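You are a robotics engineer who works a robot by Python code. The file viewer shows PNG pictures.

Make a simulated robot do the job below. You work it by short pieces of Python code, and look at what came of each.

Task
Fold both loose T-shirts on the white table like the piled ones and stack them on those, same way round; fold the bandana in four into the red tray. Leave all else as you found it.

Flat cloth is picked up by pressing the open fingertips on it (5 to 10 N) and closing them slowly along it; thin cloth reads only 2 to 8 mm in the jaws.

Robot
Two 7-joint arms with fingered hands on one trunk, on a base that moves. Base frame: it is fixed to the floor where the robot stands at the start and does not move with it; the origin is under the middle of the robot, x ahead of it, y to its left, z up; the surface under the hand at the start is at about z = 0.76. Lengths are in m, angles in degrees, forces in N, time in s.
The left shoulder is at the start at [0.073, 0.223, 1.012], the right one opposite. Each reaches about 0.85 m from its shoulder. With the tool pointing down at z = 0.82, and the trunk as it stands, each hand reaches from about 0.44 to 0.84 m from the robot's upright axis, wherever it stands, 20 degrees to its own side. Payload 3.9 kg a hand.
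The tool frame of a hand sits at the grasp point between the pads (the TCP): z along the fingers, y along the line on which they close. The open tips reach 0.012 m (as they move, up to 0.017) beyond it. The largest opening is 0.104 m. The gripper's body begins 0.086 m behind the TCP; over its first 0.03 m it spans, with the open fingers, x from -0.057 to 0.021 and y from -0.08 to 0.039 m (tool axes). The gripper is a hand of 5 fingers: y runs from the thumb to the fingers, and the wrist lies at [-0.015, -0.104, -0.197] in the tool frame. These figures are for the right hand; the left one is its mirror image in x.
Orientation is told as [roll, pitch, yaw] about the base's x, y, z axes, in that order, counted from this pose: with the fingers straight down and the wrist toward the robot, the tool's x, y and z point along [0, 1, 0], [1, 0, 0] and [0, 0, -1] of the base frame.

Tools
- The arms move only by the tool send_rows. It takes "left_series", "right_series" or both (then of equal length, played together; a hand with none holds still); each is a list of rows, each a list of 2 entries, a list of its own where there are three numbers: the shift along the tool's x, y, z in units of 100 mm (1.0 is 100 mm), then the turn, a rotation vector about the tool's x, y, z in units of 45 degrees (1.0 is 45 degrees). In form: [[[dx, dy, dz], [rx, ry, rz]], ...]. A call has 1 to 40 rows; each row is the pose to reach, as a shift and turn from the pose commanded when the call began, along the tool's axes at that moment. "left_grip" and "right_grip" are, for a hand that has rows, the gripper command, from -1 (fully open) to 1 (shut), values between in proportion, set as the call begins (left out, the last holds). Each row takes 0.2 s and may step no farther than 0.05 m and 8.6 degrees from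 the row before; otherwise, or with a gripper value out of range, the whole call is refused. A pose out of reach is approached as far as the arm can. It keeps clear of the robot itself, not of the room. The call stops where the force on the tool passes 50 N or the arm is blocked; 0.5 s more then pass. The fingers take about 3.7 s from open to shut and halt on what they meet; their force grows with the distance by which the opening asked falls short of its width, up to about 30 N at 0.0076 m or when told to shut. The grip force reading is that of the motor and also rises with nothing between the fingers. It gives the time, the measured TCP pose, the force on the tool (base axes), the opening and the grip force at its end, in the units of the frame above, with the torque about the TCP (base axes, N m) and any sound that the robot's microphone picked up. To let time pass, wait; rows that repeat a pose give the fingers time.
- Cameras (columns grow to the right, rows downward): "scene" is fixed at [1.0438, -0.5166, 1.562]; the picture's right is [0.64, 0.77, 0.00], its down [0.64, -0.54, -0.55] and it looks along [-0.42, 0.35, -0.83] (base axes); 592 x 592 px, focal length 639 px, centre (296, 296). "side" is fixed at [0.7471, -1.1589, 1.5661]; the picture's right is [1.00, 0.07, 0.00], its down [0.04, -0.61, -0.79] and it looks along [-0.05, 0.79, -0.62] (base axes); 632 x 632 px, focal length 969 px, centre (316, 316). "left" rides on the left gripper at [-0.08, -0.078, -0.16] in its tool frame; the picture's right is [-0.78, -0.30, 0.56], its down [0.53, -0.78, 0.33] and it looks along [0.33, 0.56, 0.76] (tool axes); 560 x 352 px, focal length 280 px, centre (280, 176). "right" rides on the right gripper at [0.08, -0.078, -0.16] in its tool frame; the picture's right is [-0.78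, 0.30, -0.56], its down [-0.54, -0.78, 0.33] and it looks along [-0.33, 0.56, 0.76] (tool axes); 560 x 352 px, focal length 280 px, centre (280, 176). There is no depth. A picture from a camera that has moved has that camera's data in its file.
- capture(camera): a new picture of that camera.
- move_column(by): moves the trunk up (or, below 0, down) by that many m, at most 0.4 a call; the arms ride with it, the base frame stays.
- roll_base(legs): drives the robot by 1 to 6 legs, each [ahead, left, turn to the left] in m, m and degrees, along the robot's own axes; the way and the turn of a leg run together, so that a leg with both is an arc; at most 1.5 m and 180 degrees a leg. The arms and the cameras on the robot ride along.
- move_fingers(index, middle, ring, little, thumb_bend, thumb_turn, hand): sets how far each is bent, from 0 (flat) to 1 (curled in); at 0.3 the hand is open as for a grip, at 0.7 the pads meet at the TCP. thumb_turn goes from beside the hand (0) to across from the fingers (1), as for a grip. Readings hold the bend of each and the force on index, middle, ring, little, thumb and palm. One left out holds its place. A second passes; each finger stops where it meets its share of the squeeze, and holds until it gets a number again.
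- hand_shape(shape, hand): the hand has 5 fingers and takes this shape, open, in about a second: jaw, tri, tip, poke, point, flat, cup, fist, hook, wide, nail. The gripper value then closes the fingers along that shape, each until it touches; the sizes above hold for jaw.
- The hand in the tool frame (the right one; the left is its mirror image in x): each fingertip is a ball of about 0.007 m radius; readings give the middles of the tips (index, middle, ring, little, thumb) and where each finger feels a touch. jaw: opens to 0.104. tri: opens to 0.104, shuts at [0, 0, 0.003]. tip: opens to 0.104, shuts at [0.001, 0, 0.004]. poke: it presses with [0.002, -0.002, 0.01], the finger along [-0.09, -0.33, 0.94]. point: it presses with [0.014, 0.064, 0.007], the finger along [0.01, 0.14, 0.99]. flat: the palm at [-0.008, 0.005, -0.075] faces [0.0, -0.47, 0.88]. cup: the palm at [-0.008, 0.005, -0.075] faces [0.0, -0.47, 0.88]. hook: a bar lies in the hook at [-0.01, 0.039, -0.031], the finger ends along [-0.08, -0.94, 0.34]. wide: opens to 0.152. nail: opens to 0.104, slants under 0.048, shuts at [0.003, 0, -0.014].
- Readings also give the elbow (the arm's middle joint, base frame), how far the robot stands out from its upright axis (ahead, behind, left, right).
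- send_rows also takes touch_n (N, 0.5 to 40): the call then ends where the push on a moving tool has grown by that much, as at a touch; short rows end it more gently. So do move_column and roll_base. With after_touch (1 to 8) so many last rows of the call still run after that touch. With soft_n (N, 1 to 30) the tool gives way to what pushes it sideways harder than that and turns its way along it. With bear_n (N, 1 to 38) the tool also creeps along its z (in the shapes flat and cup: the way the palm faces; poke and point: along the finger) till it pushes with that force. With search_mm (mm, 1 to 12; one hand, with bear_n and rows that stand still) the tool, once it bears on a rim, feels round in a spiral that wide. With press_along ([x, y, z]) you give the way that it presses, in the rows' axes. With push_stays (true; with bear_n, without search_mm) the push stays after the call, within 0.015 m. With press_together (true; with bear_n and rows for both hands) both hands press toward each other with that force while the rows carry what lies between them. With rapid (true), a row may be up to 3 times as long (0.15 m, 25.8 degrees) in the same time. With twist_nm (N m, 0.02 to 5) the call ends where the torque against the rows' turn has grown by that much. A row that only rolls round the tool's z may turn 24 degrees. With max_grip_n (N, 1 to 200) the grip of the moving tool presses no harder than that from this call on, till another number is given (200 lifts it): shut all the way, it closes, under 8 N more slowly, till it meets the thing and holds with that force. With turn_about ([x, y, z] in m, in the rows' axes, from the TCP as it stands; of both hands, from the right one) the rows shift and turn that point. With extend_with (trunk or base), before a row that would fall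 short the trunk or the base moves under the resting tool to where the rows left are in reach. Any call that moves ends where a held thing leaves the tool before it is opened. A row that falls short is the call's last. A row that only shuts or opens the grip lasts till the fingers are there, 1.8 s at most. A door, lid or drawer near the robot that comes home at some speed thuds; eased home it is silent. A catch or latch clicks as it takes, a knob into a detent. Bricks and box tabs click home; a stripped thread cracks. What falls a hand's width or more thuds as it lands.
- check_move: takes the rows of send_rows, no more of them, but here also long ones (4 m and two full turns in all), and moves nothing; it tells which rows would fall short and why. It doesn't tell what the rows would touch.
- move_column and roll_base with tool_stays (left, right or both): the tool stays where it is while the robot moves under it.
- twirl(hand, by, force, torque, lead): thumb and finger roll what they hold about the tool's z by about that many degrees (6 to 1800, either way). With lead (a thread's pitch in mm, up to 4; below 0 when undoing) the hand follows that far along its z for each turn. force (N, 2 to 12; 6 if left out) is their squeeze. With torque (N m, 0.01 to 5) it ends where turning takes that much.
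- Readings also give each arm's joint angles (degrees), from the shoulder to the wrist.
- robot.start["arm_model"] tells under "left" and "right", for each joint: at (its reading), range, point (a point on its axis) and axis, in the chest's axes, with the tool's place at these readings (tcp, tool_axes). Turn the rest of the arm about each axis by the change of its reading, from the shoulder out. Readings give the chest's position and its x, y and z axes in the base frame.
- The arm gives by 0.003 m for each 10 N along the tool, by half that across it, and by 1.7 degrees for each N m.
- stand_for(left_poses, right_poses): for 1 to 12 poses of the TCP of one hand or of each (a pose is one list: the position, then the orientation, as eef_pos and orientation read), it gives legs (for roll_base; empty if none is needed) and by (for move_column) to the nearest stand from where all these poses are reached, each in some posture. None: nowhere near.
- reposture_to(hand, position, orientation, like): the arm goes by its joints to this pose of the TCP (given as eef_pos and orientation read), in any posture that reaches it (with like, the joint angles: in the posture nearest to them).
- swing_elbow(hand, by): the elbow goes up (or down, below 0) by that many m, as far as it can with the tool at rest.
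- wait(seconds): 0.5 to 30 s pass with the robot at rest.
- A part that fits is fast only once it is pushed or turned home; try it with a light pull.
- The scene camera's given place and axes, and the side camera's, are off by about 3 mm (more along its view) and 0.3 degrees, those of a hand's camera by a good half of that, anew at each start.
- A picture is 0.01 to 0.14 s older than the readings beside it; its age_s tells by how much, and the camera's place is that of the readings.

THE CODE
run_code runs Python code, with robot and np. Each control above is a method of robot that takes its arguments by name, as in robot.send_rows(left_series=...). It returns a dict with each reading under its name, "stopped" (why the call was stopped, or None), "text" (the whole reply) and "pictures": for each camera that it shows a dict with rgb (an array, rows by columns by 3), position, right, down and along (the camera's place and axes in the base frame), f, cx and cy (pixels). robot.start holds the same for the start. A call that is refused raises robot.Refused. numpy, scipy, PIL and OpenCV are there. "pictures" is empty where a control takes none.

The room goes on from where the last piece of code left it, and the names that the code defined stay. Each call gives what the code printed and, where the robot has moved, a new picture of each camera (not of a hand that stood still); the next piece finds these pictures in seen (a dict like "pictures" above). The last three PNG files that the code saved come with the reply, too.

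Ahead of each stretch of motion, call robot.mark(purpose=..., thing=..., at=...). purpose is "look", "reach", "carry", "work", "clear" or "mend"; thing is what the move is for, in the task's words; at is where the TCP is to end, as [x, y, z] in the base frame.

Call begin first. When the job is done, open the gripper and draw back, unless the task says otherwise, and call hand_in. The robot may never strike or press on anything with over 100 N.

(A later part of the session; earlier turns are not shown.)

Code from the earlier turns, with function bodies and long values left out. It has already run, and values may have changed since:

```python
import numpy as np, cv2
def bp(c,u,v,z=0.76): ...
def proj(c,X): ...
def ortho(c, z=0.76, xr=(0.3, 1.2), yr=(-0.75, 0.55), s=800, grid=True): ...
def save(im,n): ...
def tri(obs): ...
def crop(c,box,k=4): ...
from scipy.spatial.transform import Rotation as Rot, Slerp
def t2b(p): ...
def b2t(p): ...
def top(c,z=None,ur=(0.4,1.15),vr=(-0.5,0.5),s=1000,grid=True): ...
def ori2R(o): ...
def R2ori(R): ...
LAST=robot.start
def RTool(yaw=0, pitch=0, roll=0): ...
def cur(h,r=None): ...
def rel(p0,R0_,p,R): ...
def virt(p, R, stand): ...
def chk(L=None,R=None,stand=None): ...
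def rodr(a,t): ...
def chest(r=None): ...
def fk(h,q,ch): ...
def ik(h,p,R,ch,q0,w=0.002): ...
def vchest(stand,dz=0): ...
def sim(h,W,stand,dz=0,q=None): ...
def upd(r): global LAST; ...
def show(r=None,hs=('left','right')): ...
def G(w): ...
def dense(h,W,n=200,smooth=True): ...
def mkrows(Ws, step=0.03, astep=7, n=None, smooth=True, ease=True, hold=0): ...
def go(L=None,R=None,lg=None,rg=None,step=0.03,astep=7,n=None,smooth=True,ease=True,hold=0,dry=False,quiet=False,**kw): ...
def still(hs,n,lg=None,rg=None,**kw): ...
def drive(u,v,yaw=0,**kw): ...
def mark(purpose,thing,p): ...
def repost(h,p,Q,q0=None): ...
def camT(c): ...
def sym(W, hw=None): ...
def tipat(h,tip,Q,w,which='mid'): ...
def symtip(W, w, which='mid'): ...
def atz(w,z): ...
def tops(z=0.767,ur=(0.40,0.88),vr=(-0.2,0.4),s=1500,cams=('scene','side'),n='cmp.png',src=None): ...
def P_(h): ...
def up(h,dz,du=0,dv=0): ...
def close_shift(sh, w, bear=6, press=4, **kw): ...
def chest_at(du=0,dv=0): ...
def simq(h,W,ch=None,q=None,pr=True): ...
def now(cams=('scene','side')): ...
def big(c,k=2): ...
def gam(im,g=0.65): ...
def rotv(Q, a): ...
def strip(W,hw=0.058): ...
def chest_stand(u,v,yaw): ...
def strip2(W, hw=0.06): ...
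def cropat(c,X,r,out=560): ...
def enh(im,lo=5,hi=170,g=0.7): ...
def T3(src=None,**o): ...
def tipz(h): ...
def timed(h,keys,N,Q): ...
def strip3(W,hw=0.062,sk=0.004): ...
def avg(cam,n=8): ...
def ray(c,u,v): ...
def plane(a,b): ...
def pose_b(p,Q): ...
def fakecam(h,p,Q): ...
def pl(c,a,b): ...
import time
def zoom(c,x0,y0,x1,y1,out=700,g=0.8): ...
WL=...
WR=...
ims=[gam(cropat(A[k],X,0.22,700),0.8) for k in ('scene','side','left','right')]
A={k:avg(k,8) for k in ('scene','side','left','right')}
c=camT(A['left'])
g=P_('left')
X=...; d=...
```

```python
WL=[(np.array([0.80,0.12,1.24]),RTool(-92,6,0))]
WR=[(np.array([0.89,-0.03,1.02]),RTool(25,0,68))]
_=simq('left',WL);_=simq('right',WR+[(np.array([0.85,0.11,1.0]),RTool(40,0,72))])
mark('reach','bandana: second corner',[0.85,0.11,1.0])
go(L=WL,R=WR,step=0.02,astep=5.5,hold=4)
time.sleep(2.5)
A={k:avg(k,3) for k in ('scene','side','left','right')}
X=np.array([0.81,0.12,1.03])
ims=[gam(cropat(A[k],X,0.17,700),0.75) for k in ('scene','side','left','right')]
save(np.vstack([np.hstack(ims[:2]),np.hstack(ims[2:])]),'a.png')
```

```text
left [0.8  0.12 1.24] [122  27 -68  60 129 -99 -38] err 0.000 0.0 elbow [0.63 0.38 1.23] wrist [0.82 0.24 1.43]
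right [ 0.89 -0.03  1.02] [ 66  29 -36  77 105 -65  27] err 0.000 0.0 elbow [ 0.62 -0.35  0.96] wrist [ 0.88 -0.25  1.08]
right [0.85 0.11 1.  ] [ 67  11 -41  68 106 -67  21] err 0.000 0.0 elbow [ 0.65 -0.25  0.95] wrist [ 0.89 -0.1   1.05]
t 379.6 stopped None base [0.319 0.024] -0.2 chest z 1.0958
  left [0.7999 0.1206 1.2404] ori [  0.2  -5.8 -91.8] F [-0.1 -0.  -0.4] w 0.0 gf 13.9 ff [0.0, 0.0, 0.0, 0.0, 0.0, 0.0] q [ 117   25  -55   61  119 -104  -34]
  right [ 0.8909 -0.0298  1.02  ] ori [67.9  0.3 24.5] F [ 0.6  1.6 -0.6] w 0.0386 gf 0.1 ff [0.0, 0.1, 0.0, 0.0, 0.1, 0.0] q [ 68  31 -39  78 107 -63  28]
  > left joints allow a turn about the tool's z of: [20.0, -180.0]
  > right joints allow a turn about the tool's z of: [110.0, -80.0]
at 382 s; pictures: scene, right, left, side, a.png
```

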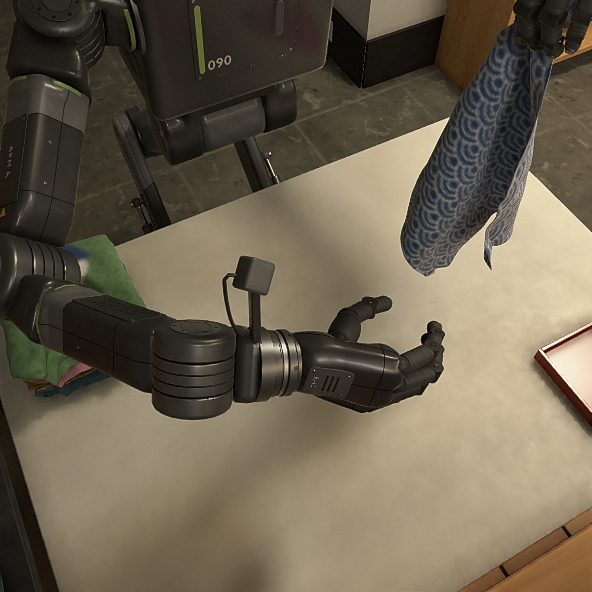

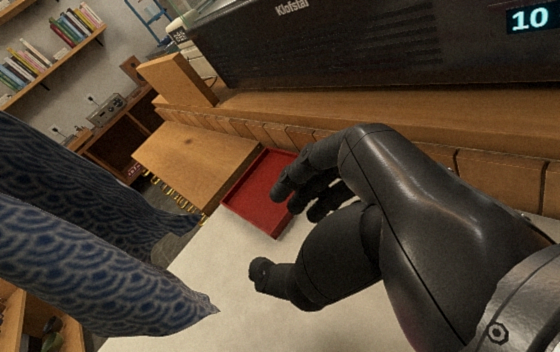

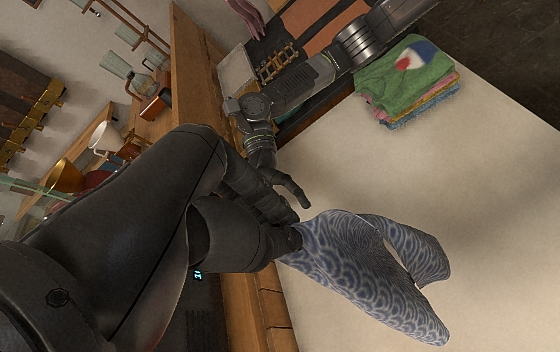

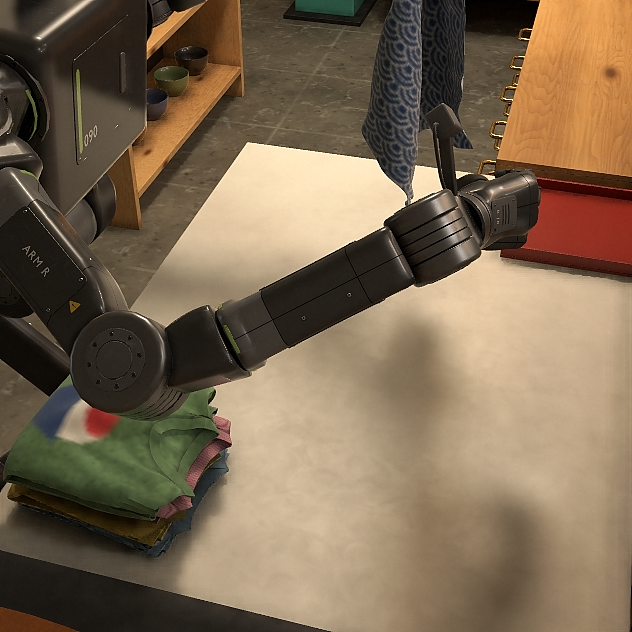

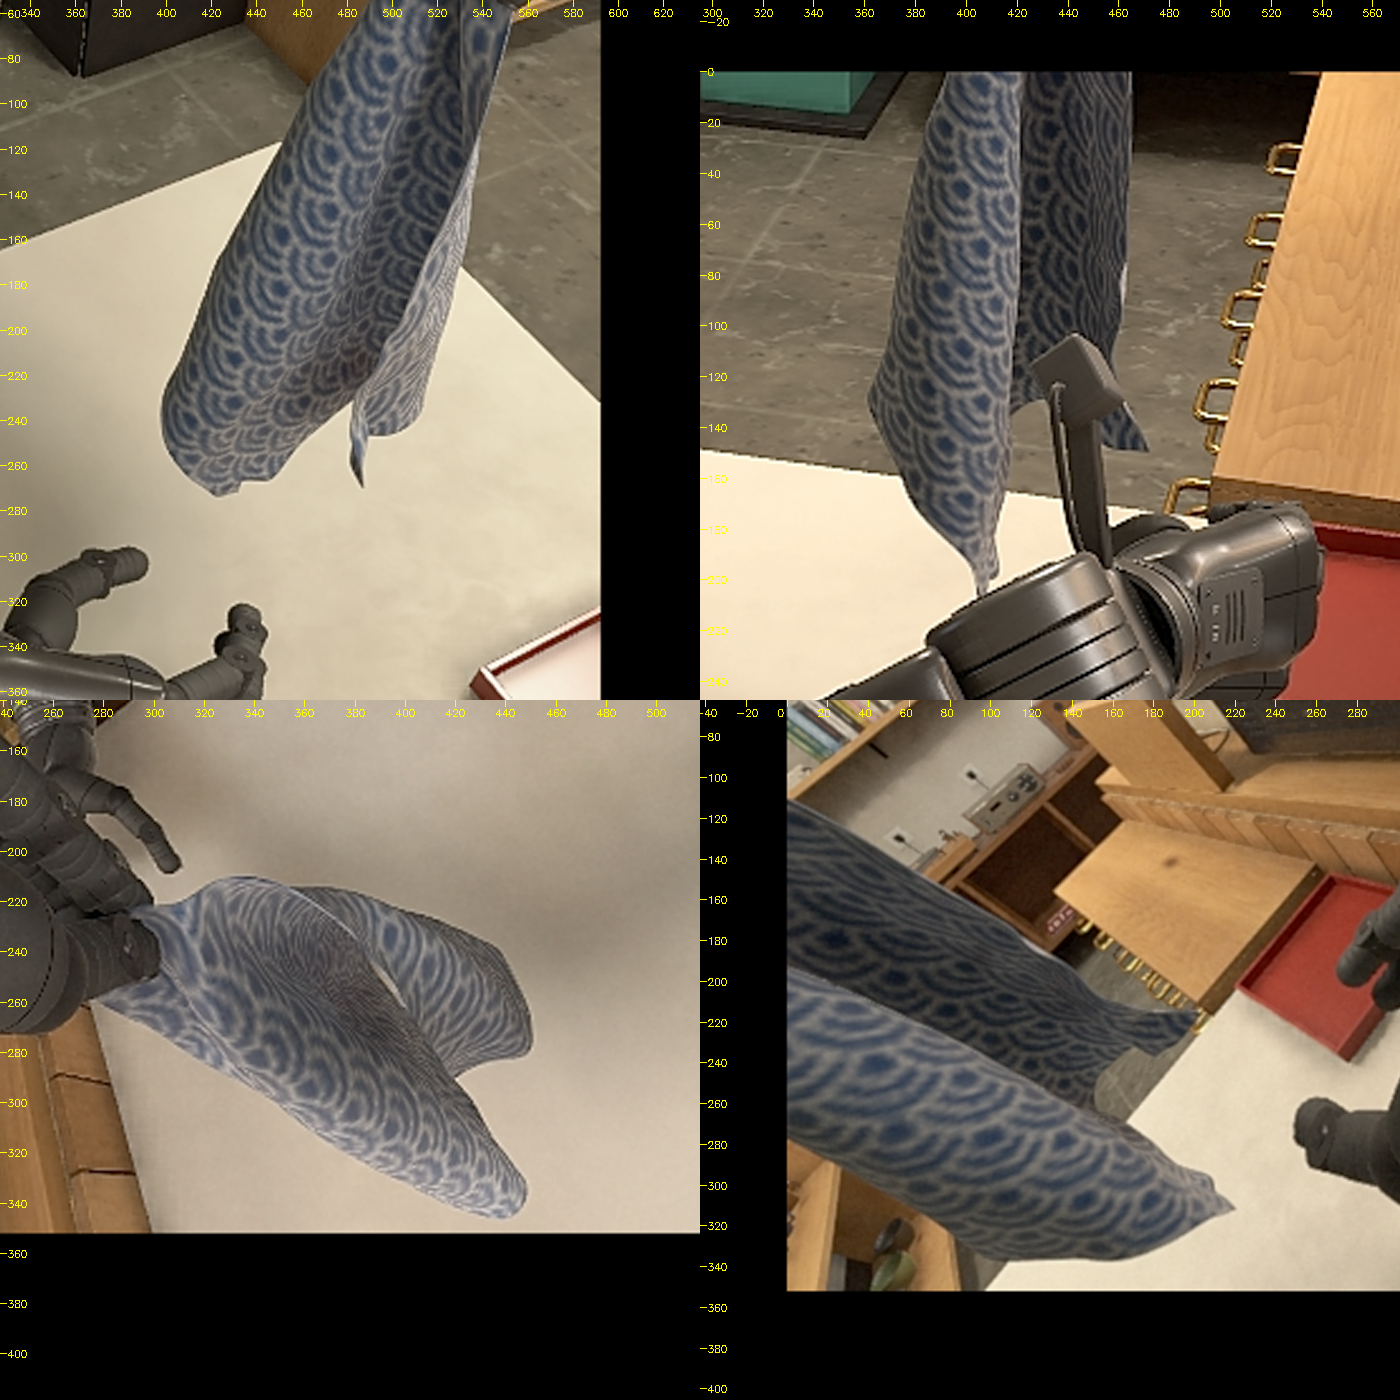

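```python
time.sleep(2.5)
A={k:avg(k,2) for k in ('scene','side','right')}
save(np.hstack([zoom(A['scene'],450,180,550,280,600),zoom(A['side'],400,70,500,170,600,g=0.55),zoom(A['right'],110,165,220,275,600,g=0.5)]),'a.png')
def tipC(c):
    im=c['rgb'][235:285,470:505].astype(int);m=(im[...,0]<125);ys,xs=np.nonzero(m);i=ys.argmax();return xs[i]+470,ys[i]+235
print([tipC(robot.capture(camera='scene')['pictures']['scene']) for _ in range(8)])
```

```text
[(np.int64(491), np.int64(267)), (np.int64(491), np.int64(267)), (np.int64(491), np.int64(267)), (np.int64(491), np.int64(267)), (np.int64(492), np.int64(267)), (np.int64(492), np.int64(267)), (np.int64(492), np.int64(267)), (np.int64(492), np.int64(267))]
at 386 s; pictures: a.png
```

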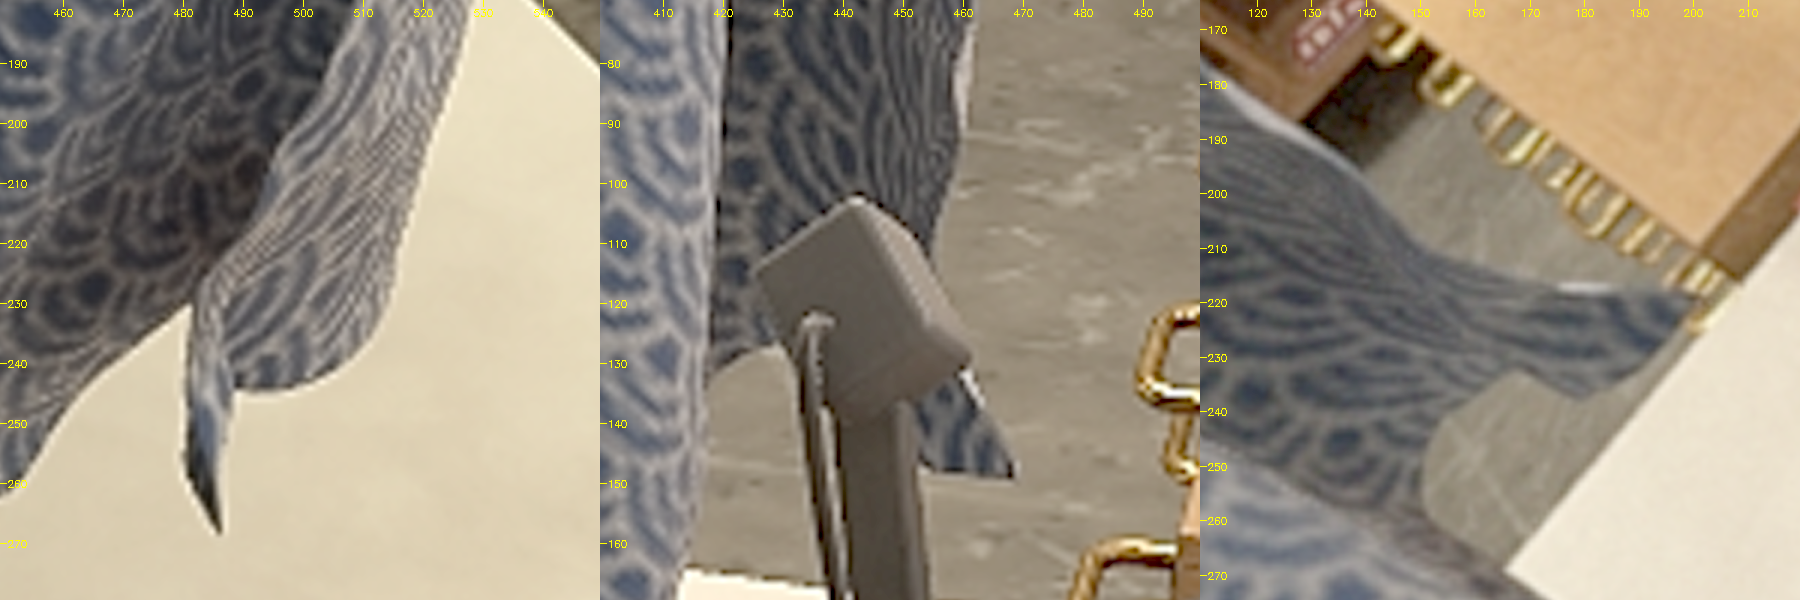

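```python
C=T3(A,scene=(486,268.5),side=(469,149),right=(203,220))
E1=T3(A,scene=(482,229),side=(454,113),right=(152,213))
E2=T3(A,scene=(481,257),side=(454,148),right=(181,237))
E3=T3(A,scene=(486,246),side=(460,131),right=(177,217))
E4=T3(A,scene=(496,205),side=(459,96),right=(132,192))
for a,b in ((E1,E2),(E3,E2)):
    n=np.cross(a-C,b-C);print('n',(n/np.linalg.norm(n)).round(2))
print(np.linalg.norm(C-P_('left')))
c=camT(A['scene']);print(np.cross(ray(c,486,268),ray(c,483,235))/np.linalg.norm(np.cross(ray(c,486,268),ray(c,483,235))))
```

```text
[0.862 0.098 0.992] [[-0.2, 1.9], [0.2, 1.5], [-3.6, -0.6]]
[0.84  0.096 1.039] [[0.3, 0.8], [0.2, 1.0], [-2.3, -0.1]]
[0.84  0.11  0.987] [[-0.3, -1.9], [-1.7, -0.3], [3.6, -2.2]]
[0.848 0.103 1.014] [[0.2, 2.1], [0.3, 0.5], [-3.1, 0.5]]
[0.84  0.108 1.062] [[1.3, 7.3], [-0.9, -3.4], [-4.3, 2.8]]
n [-0.4  -0.89 -0.23]
n [-0.44 -0.89 -0.1 ]
0.2567181210382959
[0.5225477  0.80264566 0.28758275]
at 386 s; pictures: none, as the robot has not moved
```

```python
QC=RTool(50,0,77);pC=np.array([0.848,0.102,1.004]);zt=b2t(QC.apply([0,0,1]));print(zt)
WR=[(pC+np.array([0.045,-0.032,0.008]),RTool(45,0,75)),(pC,QC)]
_=simq('right',WR)
mark('reach','bandana: second corner',pC)
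go(R=WR,rg=G(0.036),step=0.015,astep=6)
S=now(['scene','side','left','right'])
ims=[gam(cropat(S[k],pC,0.06,700),0.6) for k in ('scene','side','left','right')]
save(np.vstack([np.hstack(ims[:2]),np.hstack(ims[2:])]),'a.png')
```

```text
[-0.74641077  0.626313   -0.22495105]
right [0.893 0.07  1.012] [ 76   7 -38  43 114 -81   7] err 0.000 0.0 elbow [ 0.67 -0.23  0.99] wrist [ 0.96 -0.14  1.05]
right [0.848 0.102 1.004] [ 71   6 -39  53 115 -79  11] err 0.000 0.0 elbow [ 0.66 -0.23  0.96] wrist [ 0.93 -0.1   1.03]
t 389.0 stopped None base [0.319 0.024] -0.2 chest z 1.0959
  right [0.8472 0.1017 1.0035] ori [77.   0.1 50.4] F [ 0.5  1.4 -1.1] w 0.0371 gf 0.1 ff [0.0, 0.0, 0.0, 0.0, 0.0, 0.0] q [ 72   7 -42  54 118 -78  11]
  > right joints allow a turn about the tool's z of: [80.0, -40.0]
at 389 s; pictures: scene, right, side, a.png
```

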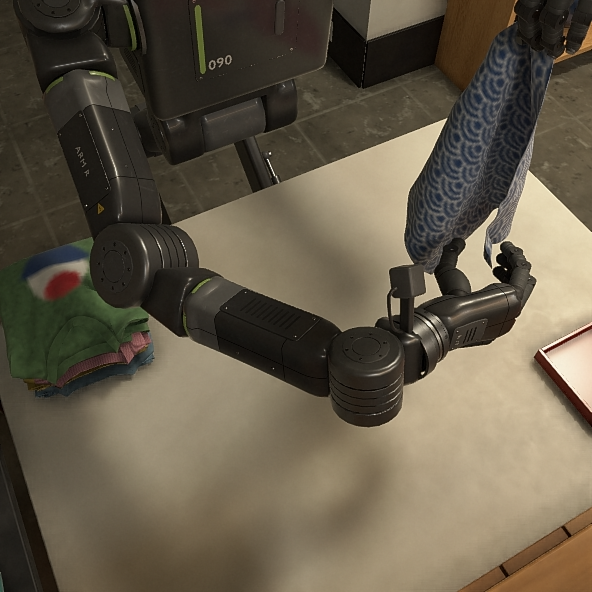

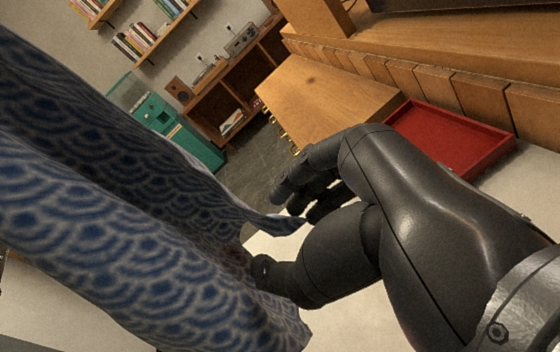

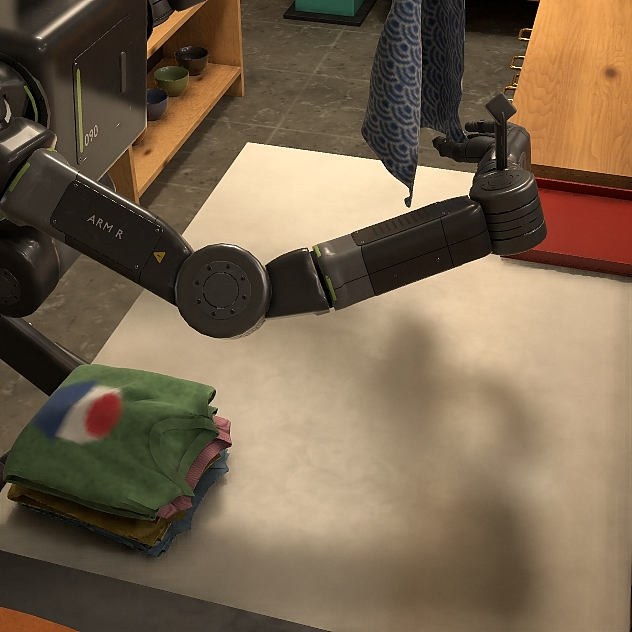

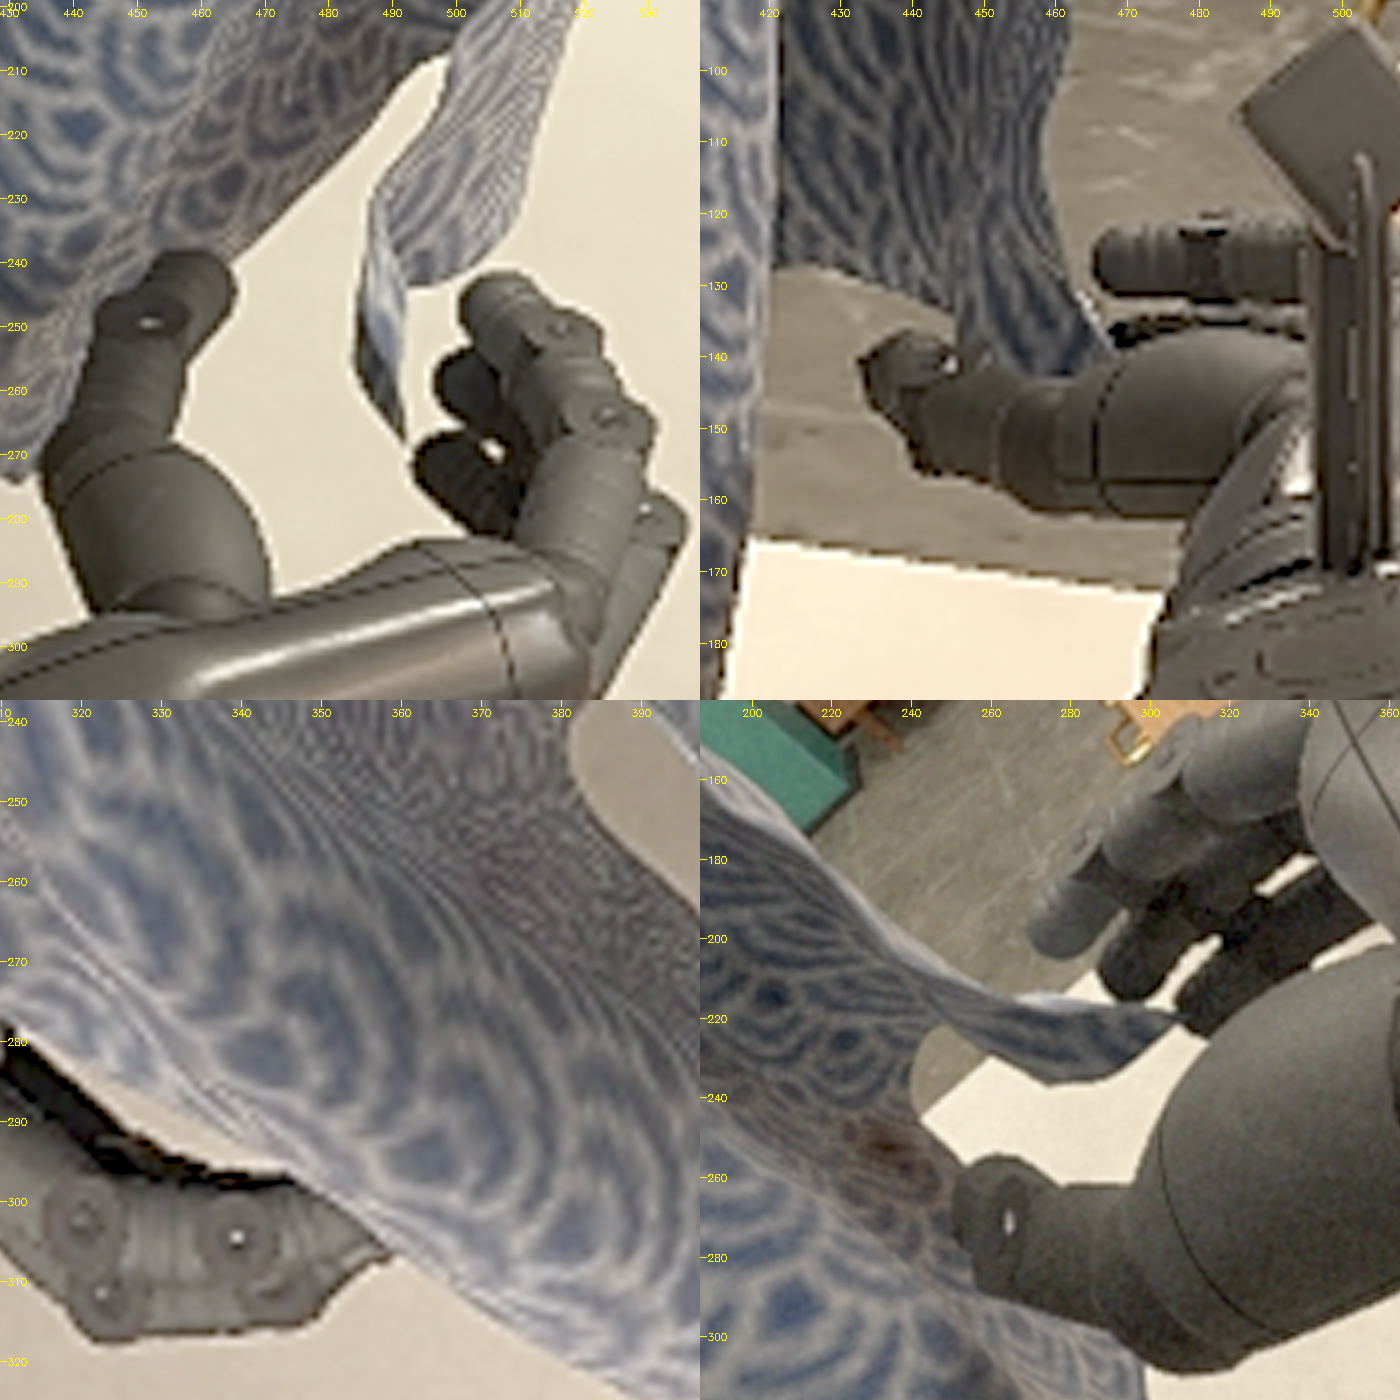

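```python
p,Q=cur('right')
X=T3(S,scene=(492,268),right=(308,221));print(Q.inv().apply(t2b(X)-p).round(4))
go(R=[(P_('right')+0.006*zt+[0,0,-0.002],QC)],rg=1,n=3,hold=7,max_grip_n=14)
S=now(['scene','side','left','right'])
ims=[gam(cropat(S[k],pC,0.06,600),0.6) for k in ('scene','side','right')]
save(np.hstack(ims),'a.png');print(LAST['right_fingertips'],np.linalg.norm(P_('left')-P_('right')))
```

```text
[0.864 0.107 0.988] [[0.3, 2.7], [-4.3, 0.1]]
[-0.0174  0.0149 -0.0053]
t 394.0 stopped None base [0.319 0.024] -0.2 chest z 1.0959
  right [0.8422 0.1053 1.0006] ori [77.1 -0.3 49.9] F [ 0.3  1.2 -1.1] w 0.0 gf 13.9 ff [0.0, 0.0, 0.0, 0.0, 0.0, 0.0] q [ 70   8 -42  56 118 -76  11]
  > right joints allow a turn about the tool's z of: [90.0, -40.0]
[[0.0046, 0.0043, 0.0056], [-0.011, 0.0004, 0.0035], [-0.0273, -0.0008, -0.0005], [-0.0422, 0.0021, -0.011], [-0.0008, -0.0056, 0.0039]] 0.2437248858857052
at 394 s; pictures: scene, right, side, a.png
```

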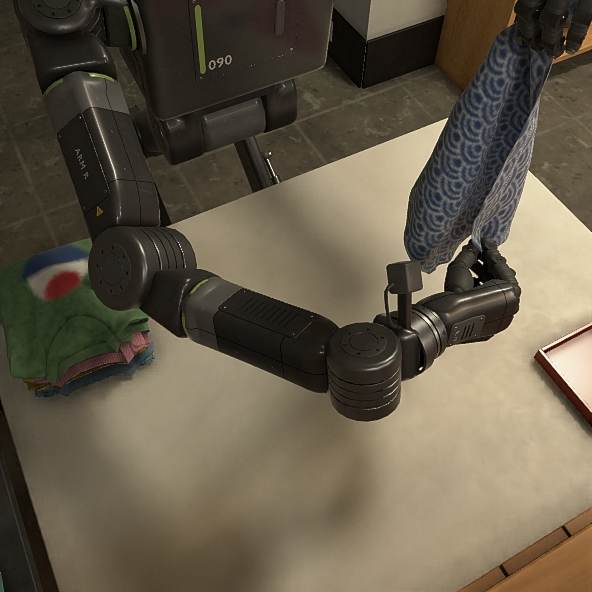

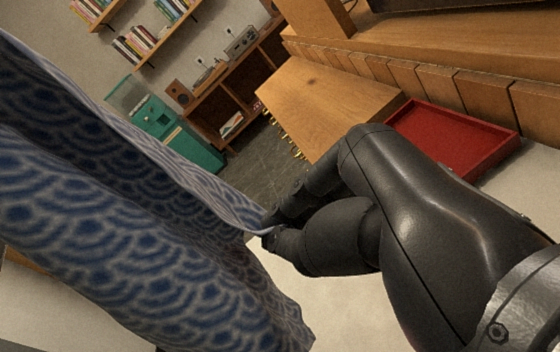

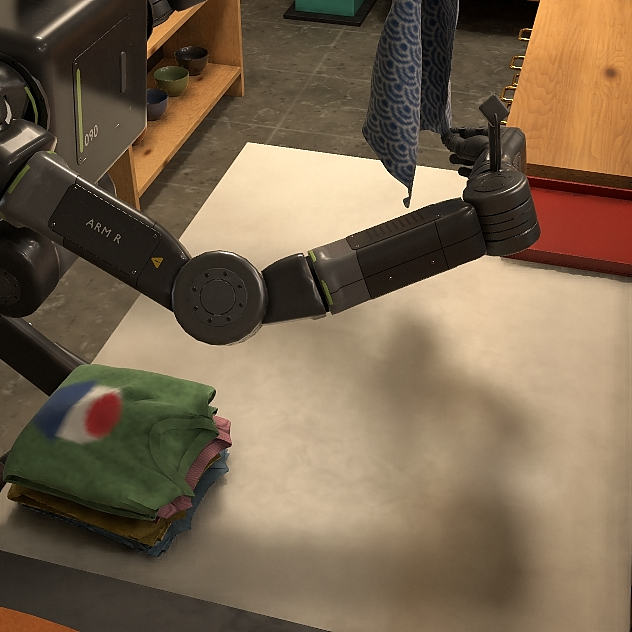

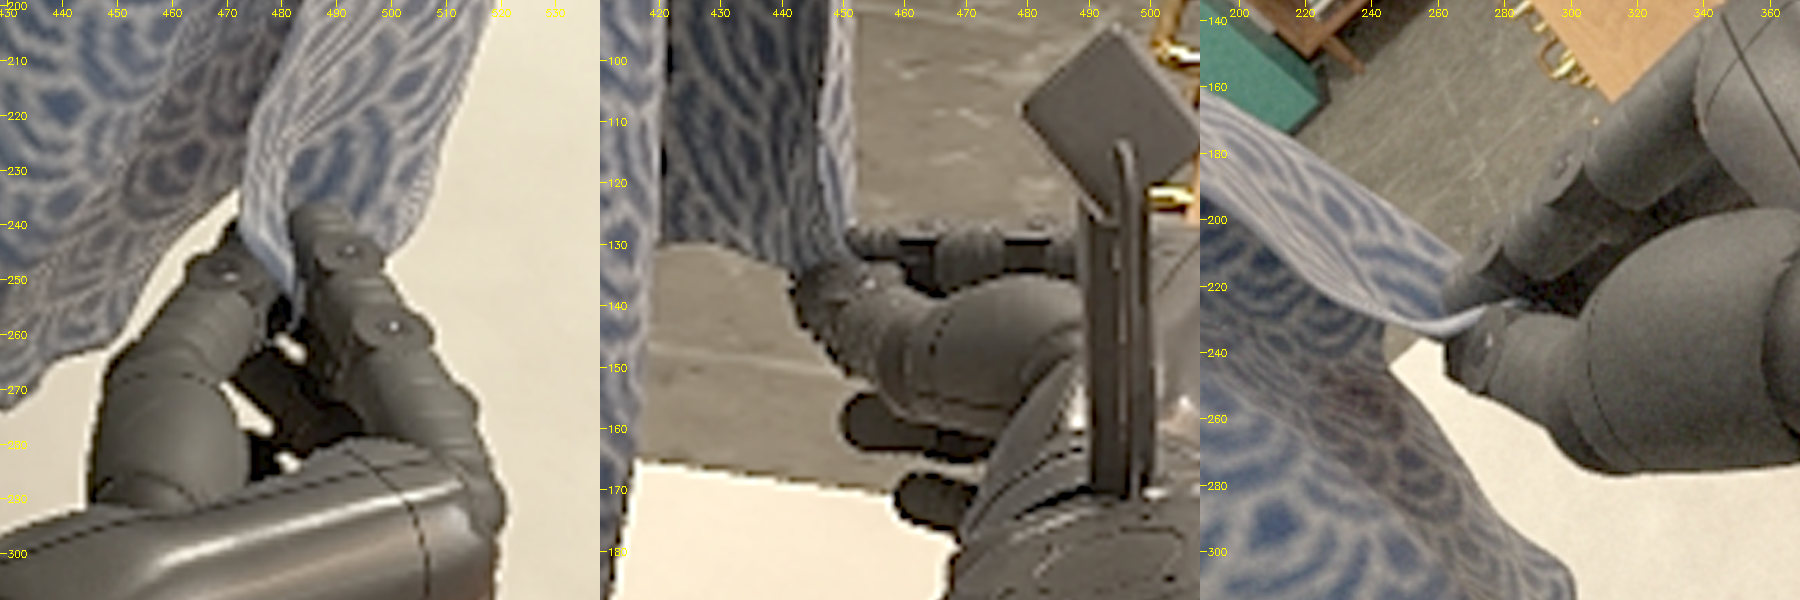

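```python
WL=[];WR=[]
for ang,mid,yl,rl,yr,rr in [(55,(0.815,0.112,1.12),-91,10,62,55),(28,(0.812,0.11,1.11),-90,20,74,30),(0,(0.812,0.11,1.10),-88,30,85,8)]:
    h=0.119*np.array([np.cos(np.radians(ang)),0,-np.sin(np.radians(ang))])
    WL.append((np.array(mid)-h,RTool(yl,4,rl)));WR.append((np.array(mid)+h,RTool(yr,3,rr)))
_=simq('left',WL);_=simq('right',WR)
pp=go(L=WL,R=WR,step=0.016,astep=5,dry=True)
print(np.linalg.norm(pp['left'][0]-pp['right'][0],axis=1).round(3))
```

```text
left [0.747 0.112 1.217] [120  37 -64  87 122 -89 -27] err 0.000 0.0 elbow [0.61 0.43 1.21] wrist [0.73 0.23 1.41]
left [0.707 0.11  1.166] [117  47 -62 111 115 -77 -20] err 0.000 0.0 elbow [0.58 0.47 1.18] wrist [0.65 0.23 1.35]
left [0.693 0.11  1.1  ] [111  54 -65 131  99 -67 -12] err 0.000 0.0 elbow [0.56 0.5  1.15] wrist [0.6  0.22 1.27]
right [0.883 0.112 1.023] [ 96  -9 -48  10 113 -94 -21] err 0.002 0.7 elbow [ 0.68 -0.14  1.1 ] wrist [ 0.98 -0.07  1.12]
right [0.917 0.11  1.054] [106 -12 -56   8 108 -92 -38] err 0.016 5.0 elbow [ 0.67 -0.12  1.15] wrist [ 0.96 -0.04  1.21]
right [0.931 0.11  1.1  ] [113 -14 -62   8 106 -90 -53] err 0.014 4.4 elbow [ 0.66 -0.11  1.19] wrist [ 0.94 -0.02  1.28]
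rows 17 ['right hand would fall short: row 6, 7, 8, 9, 10, 11, 12, 13, 14, 15, 16, 17 (row 6: joint 4 at its end (1 is at the shoulder); short by 0.007 m and 2.0 degrees; no clear posture reaches the last pose from here; it does with the base 0.1 m ahead and 0.0 to the left; it does with the tool turned by [14.0, -26.0, -4.0] degrees about the base axes; with extend_with the robot looks for a place from which the rows are in reach)']
[0.243 0.241 0.24  0.239 0.238 0.238 0.238 0.238 0.239 0.239 0.238 0.237
 0.236 0.236 0.236 0.237 0.238]
at 397 s; pictures: scene, side
```

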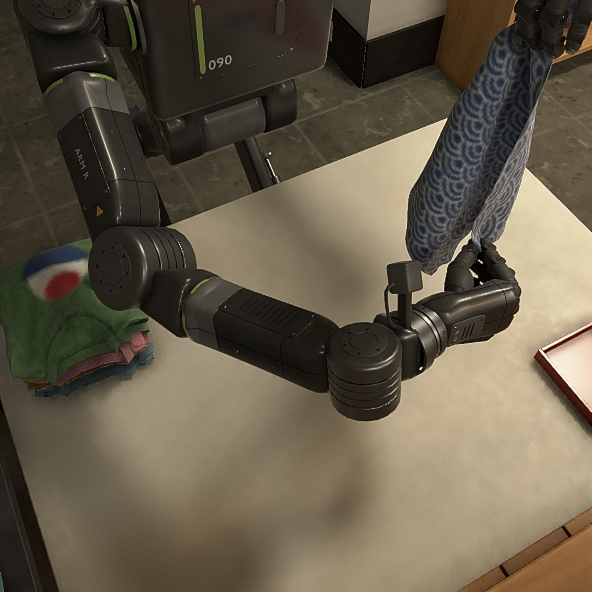

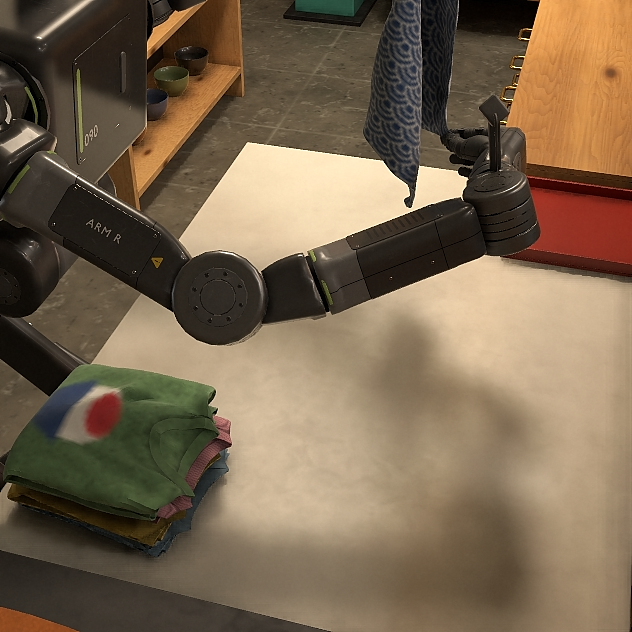

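```python
WL=[];WR=[]
for ang,az,mid,yl,rl,yr,rr in [(55,-8,(0.80,0.095,1.12),-93,10,58,53),(28,-11,(0.795,0.075,1.11),-96,18,68,26),(0,-12,(0.793,0.06,1.095),-98,26,76,3)]:
    h=0.119*Rot.from_euler('z',az,degrees=True).apply([np.cos(np.radians(ang)),0,-np.sin(np.radians(ang))])
    WL.append((np.array(mid)-h,RTool(yl,4,rl)));WR.append((np.array(mid)+h,RTool(yr,3,rr)))
_=simq('left',WL);_=simq('right',WR)
mark('work','bandana: spread it between both hands',[0.793,0.06,1.095])
go(L=WL,R=WR,step=0.016,astep=5,hold=4)
time.sleep(2)
A={k:avg(k,2) for k in ('scene','side','left','right')}
X=np.array([0.793,0.06,0.97])
ims=[gam(cropat(A[k],X,0.19,700),0.75) for k in ('scene','side','left','right')]
save(np.vstack([np.hstack(ims[:2]),np.hstack(ims[2:])]),'a.png')
```

```text
left [0.732 0.104 1.217] [120  37 -62  89 123 -89 -26] err 0.000 0.0 elbow [0.61 0.42 1.21] wrist [0.72 0.22 1.41]
left [0.692 0.095 1.166] [115  44 -60 110 118 -79 -22] err 0.000 0.0 elbow [0.6  0.46 1.18] wrist [0.66 0.22 1.35]
left [0.677 0.085 1.095] [107  50 -61 127 107 -68 -20] err 0.000 0.0 elbow [0.58 0.48 1.14] wrist [0.62 0.21 1.27]
right [0.868 0.086 1.023] [ 86   6 -50  44 114 -85  -5] err 0.000 0.0 elbow [ 0.69 -0.22  1.05] wrist [ 0.95 -0.1   1.12]
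right [0.898 0.055 1.054] [101   4 -62  36 112 -88 -24] err 0.000 0.0 elbow [ 0.69 -0.21  1.13] wrist [ 0.95 -0.09  1.22]
right [0.909 0.035 1.095] [108  10 -69  49 108 -83 -32] err 0.000 0.0 elbow [ 0.68 -0.24  1.16] wrist [ 0.91 -0.08  1.29]
t 401.7 stopped None base [0.319 0.024] -0.2 chest z 1.0957
  left [0.6767 0.0836 1.0949] ori [ 25.6  -4.2 -98. ] F [-0.1  0.4  0.1] w 0.0 gf 14.1 ff [0.0, 0.0, 0.0, 0.0, 0.0, 0.1] q [101  47 -54 127 104 -73 -18]
  right [0.9091 0.0358 1.0949] ori [ 3.2 -2.7 75.8] F [ 0.3  0.5 -0.4] w 0.0 gf 13.7 ff [0.1, 0.0, 0.0, 0.0, 0.0, 0.1] q [103   7 -55  49  95 -89 -30]
  > left joints allow a turn about the tool's z of: [180.0, -50.0]
  > right joints allow a turn about the tool's z of: [140.0, -20.0]
at 404 s; pictures: scene, right, left, side, a.png
```

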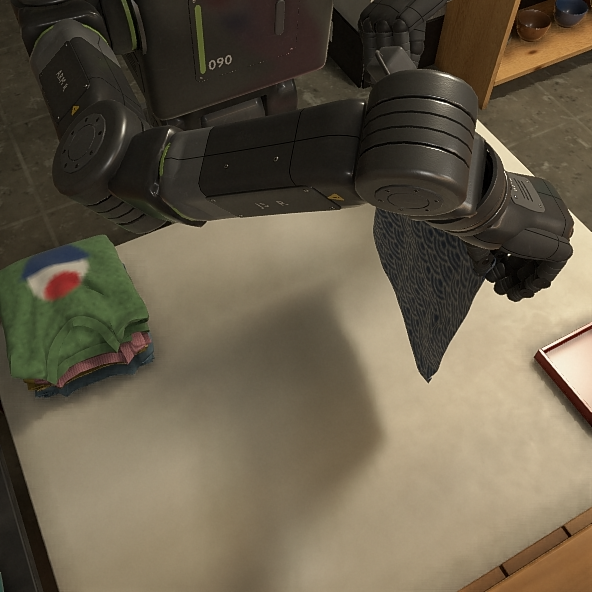

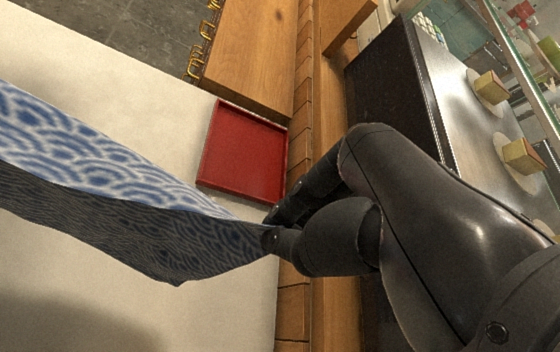

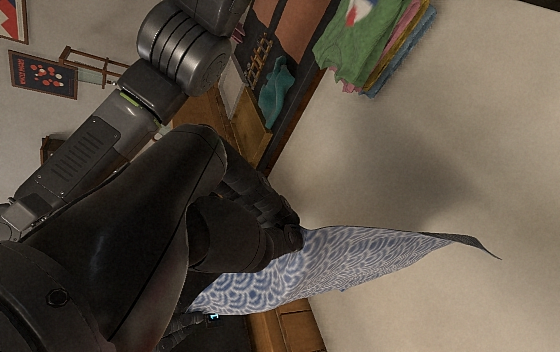

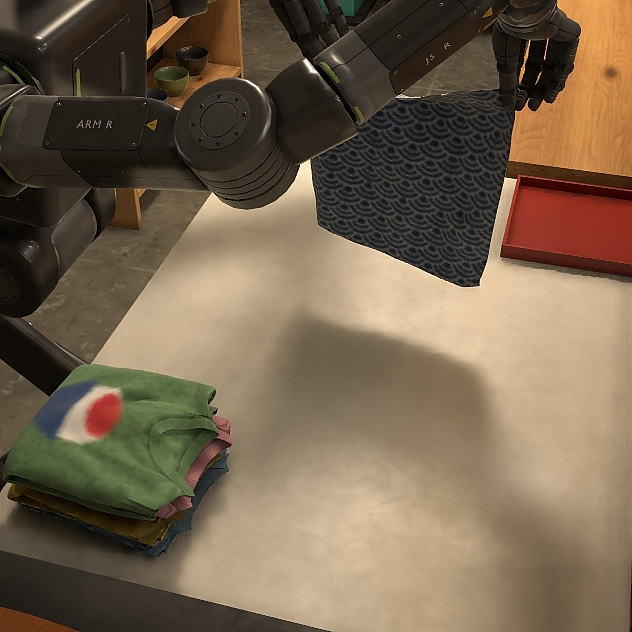

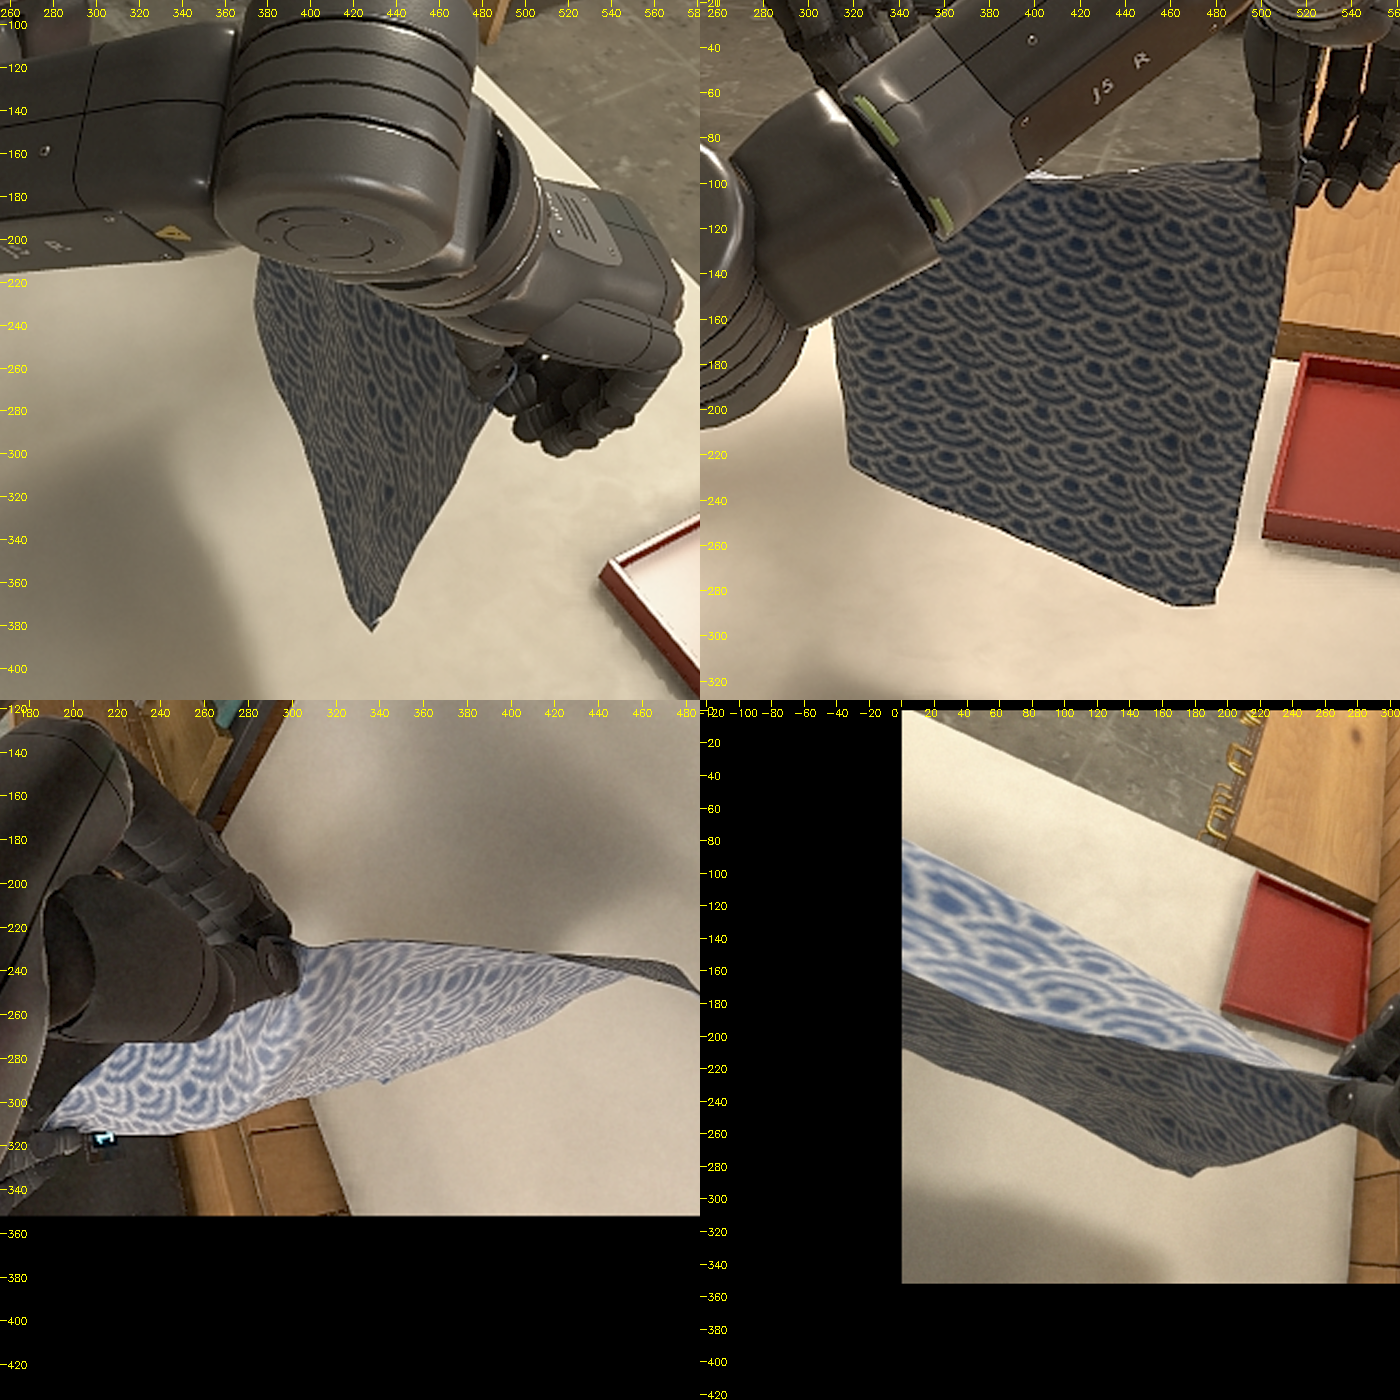

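```python
time.sleep(2.5)
A={k:avg(k,2) for k in ('scene','side','left','right')}
save(np.vstack([np.hstack([zoom(A['scene'],400,340,460,400,600),zoom(A['side'],440,245,500,305,600,g=0.5),zoom(A['side'],295,180,365,250,600,g=0.5)]),np.hstack([zoom(A['left'],430,200,520,290,600,g=0.6),zoom(A['left'],310,255,380,325,600,g=0.6),zoom(A['right'],140,240,210,310,600,g=0.6)])]),'a.png')
```

```text
at 407 s; pictures: a.png
```

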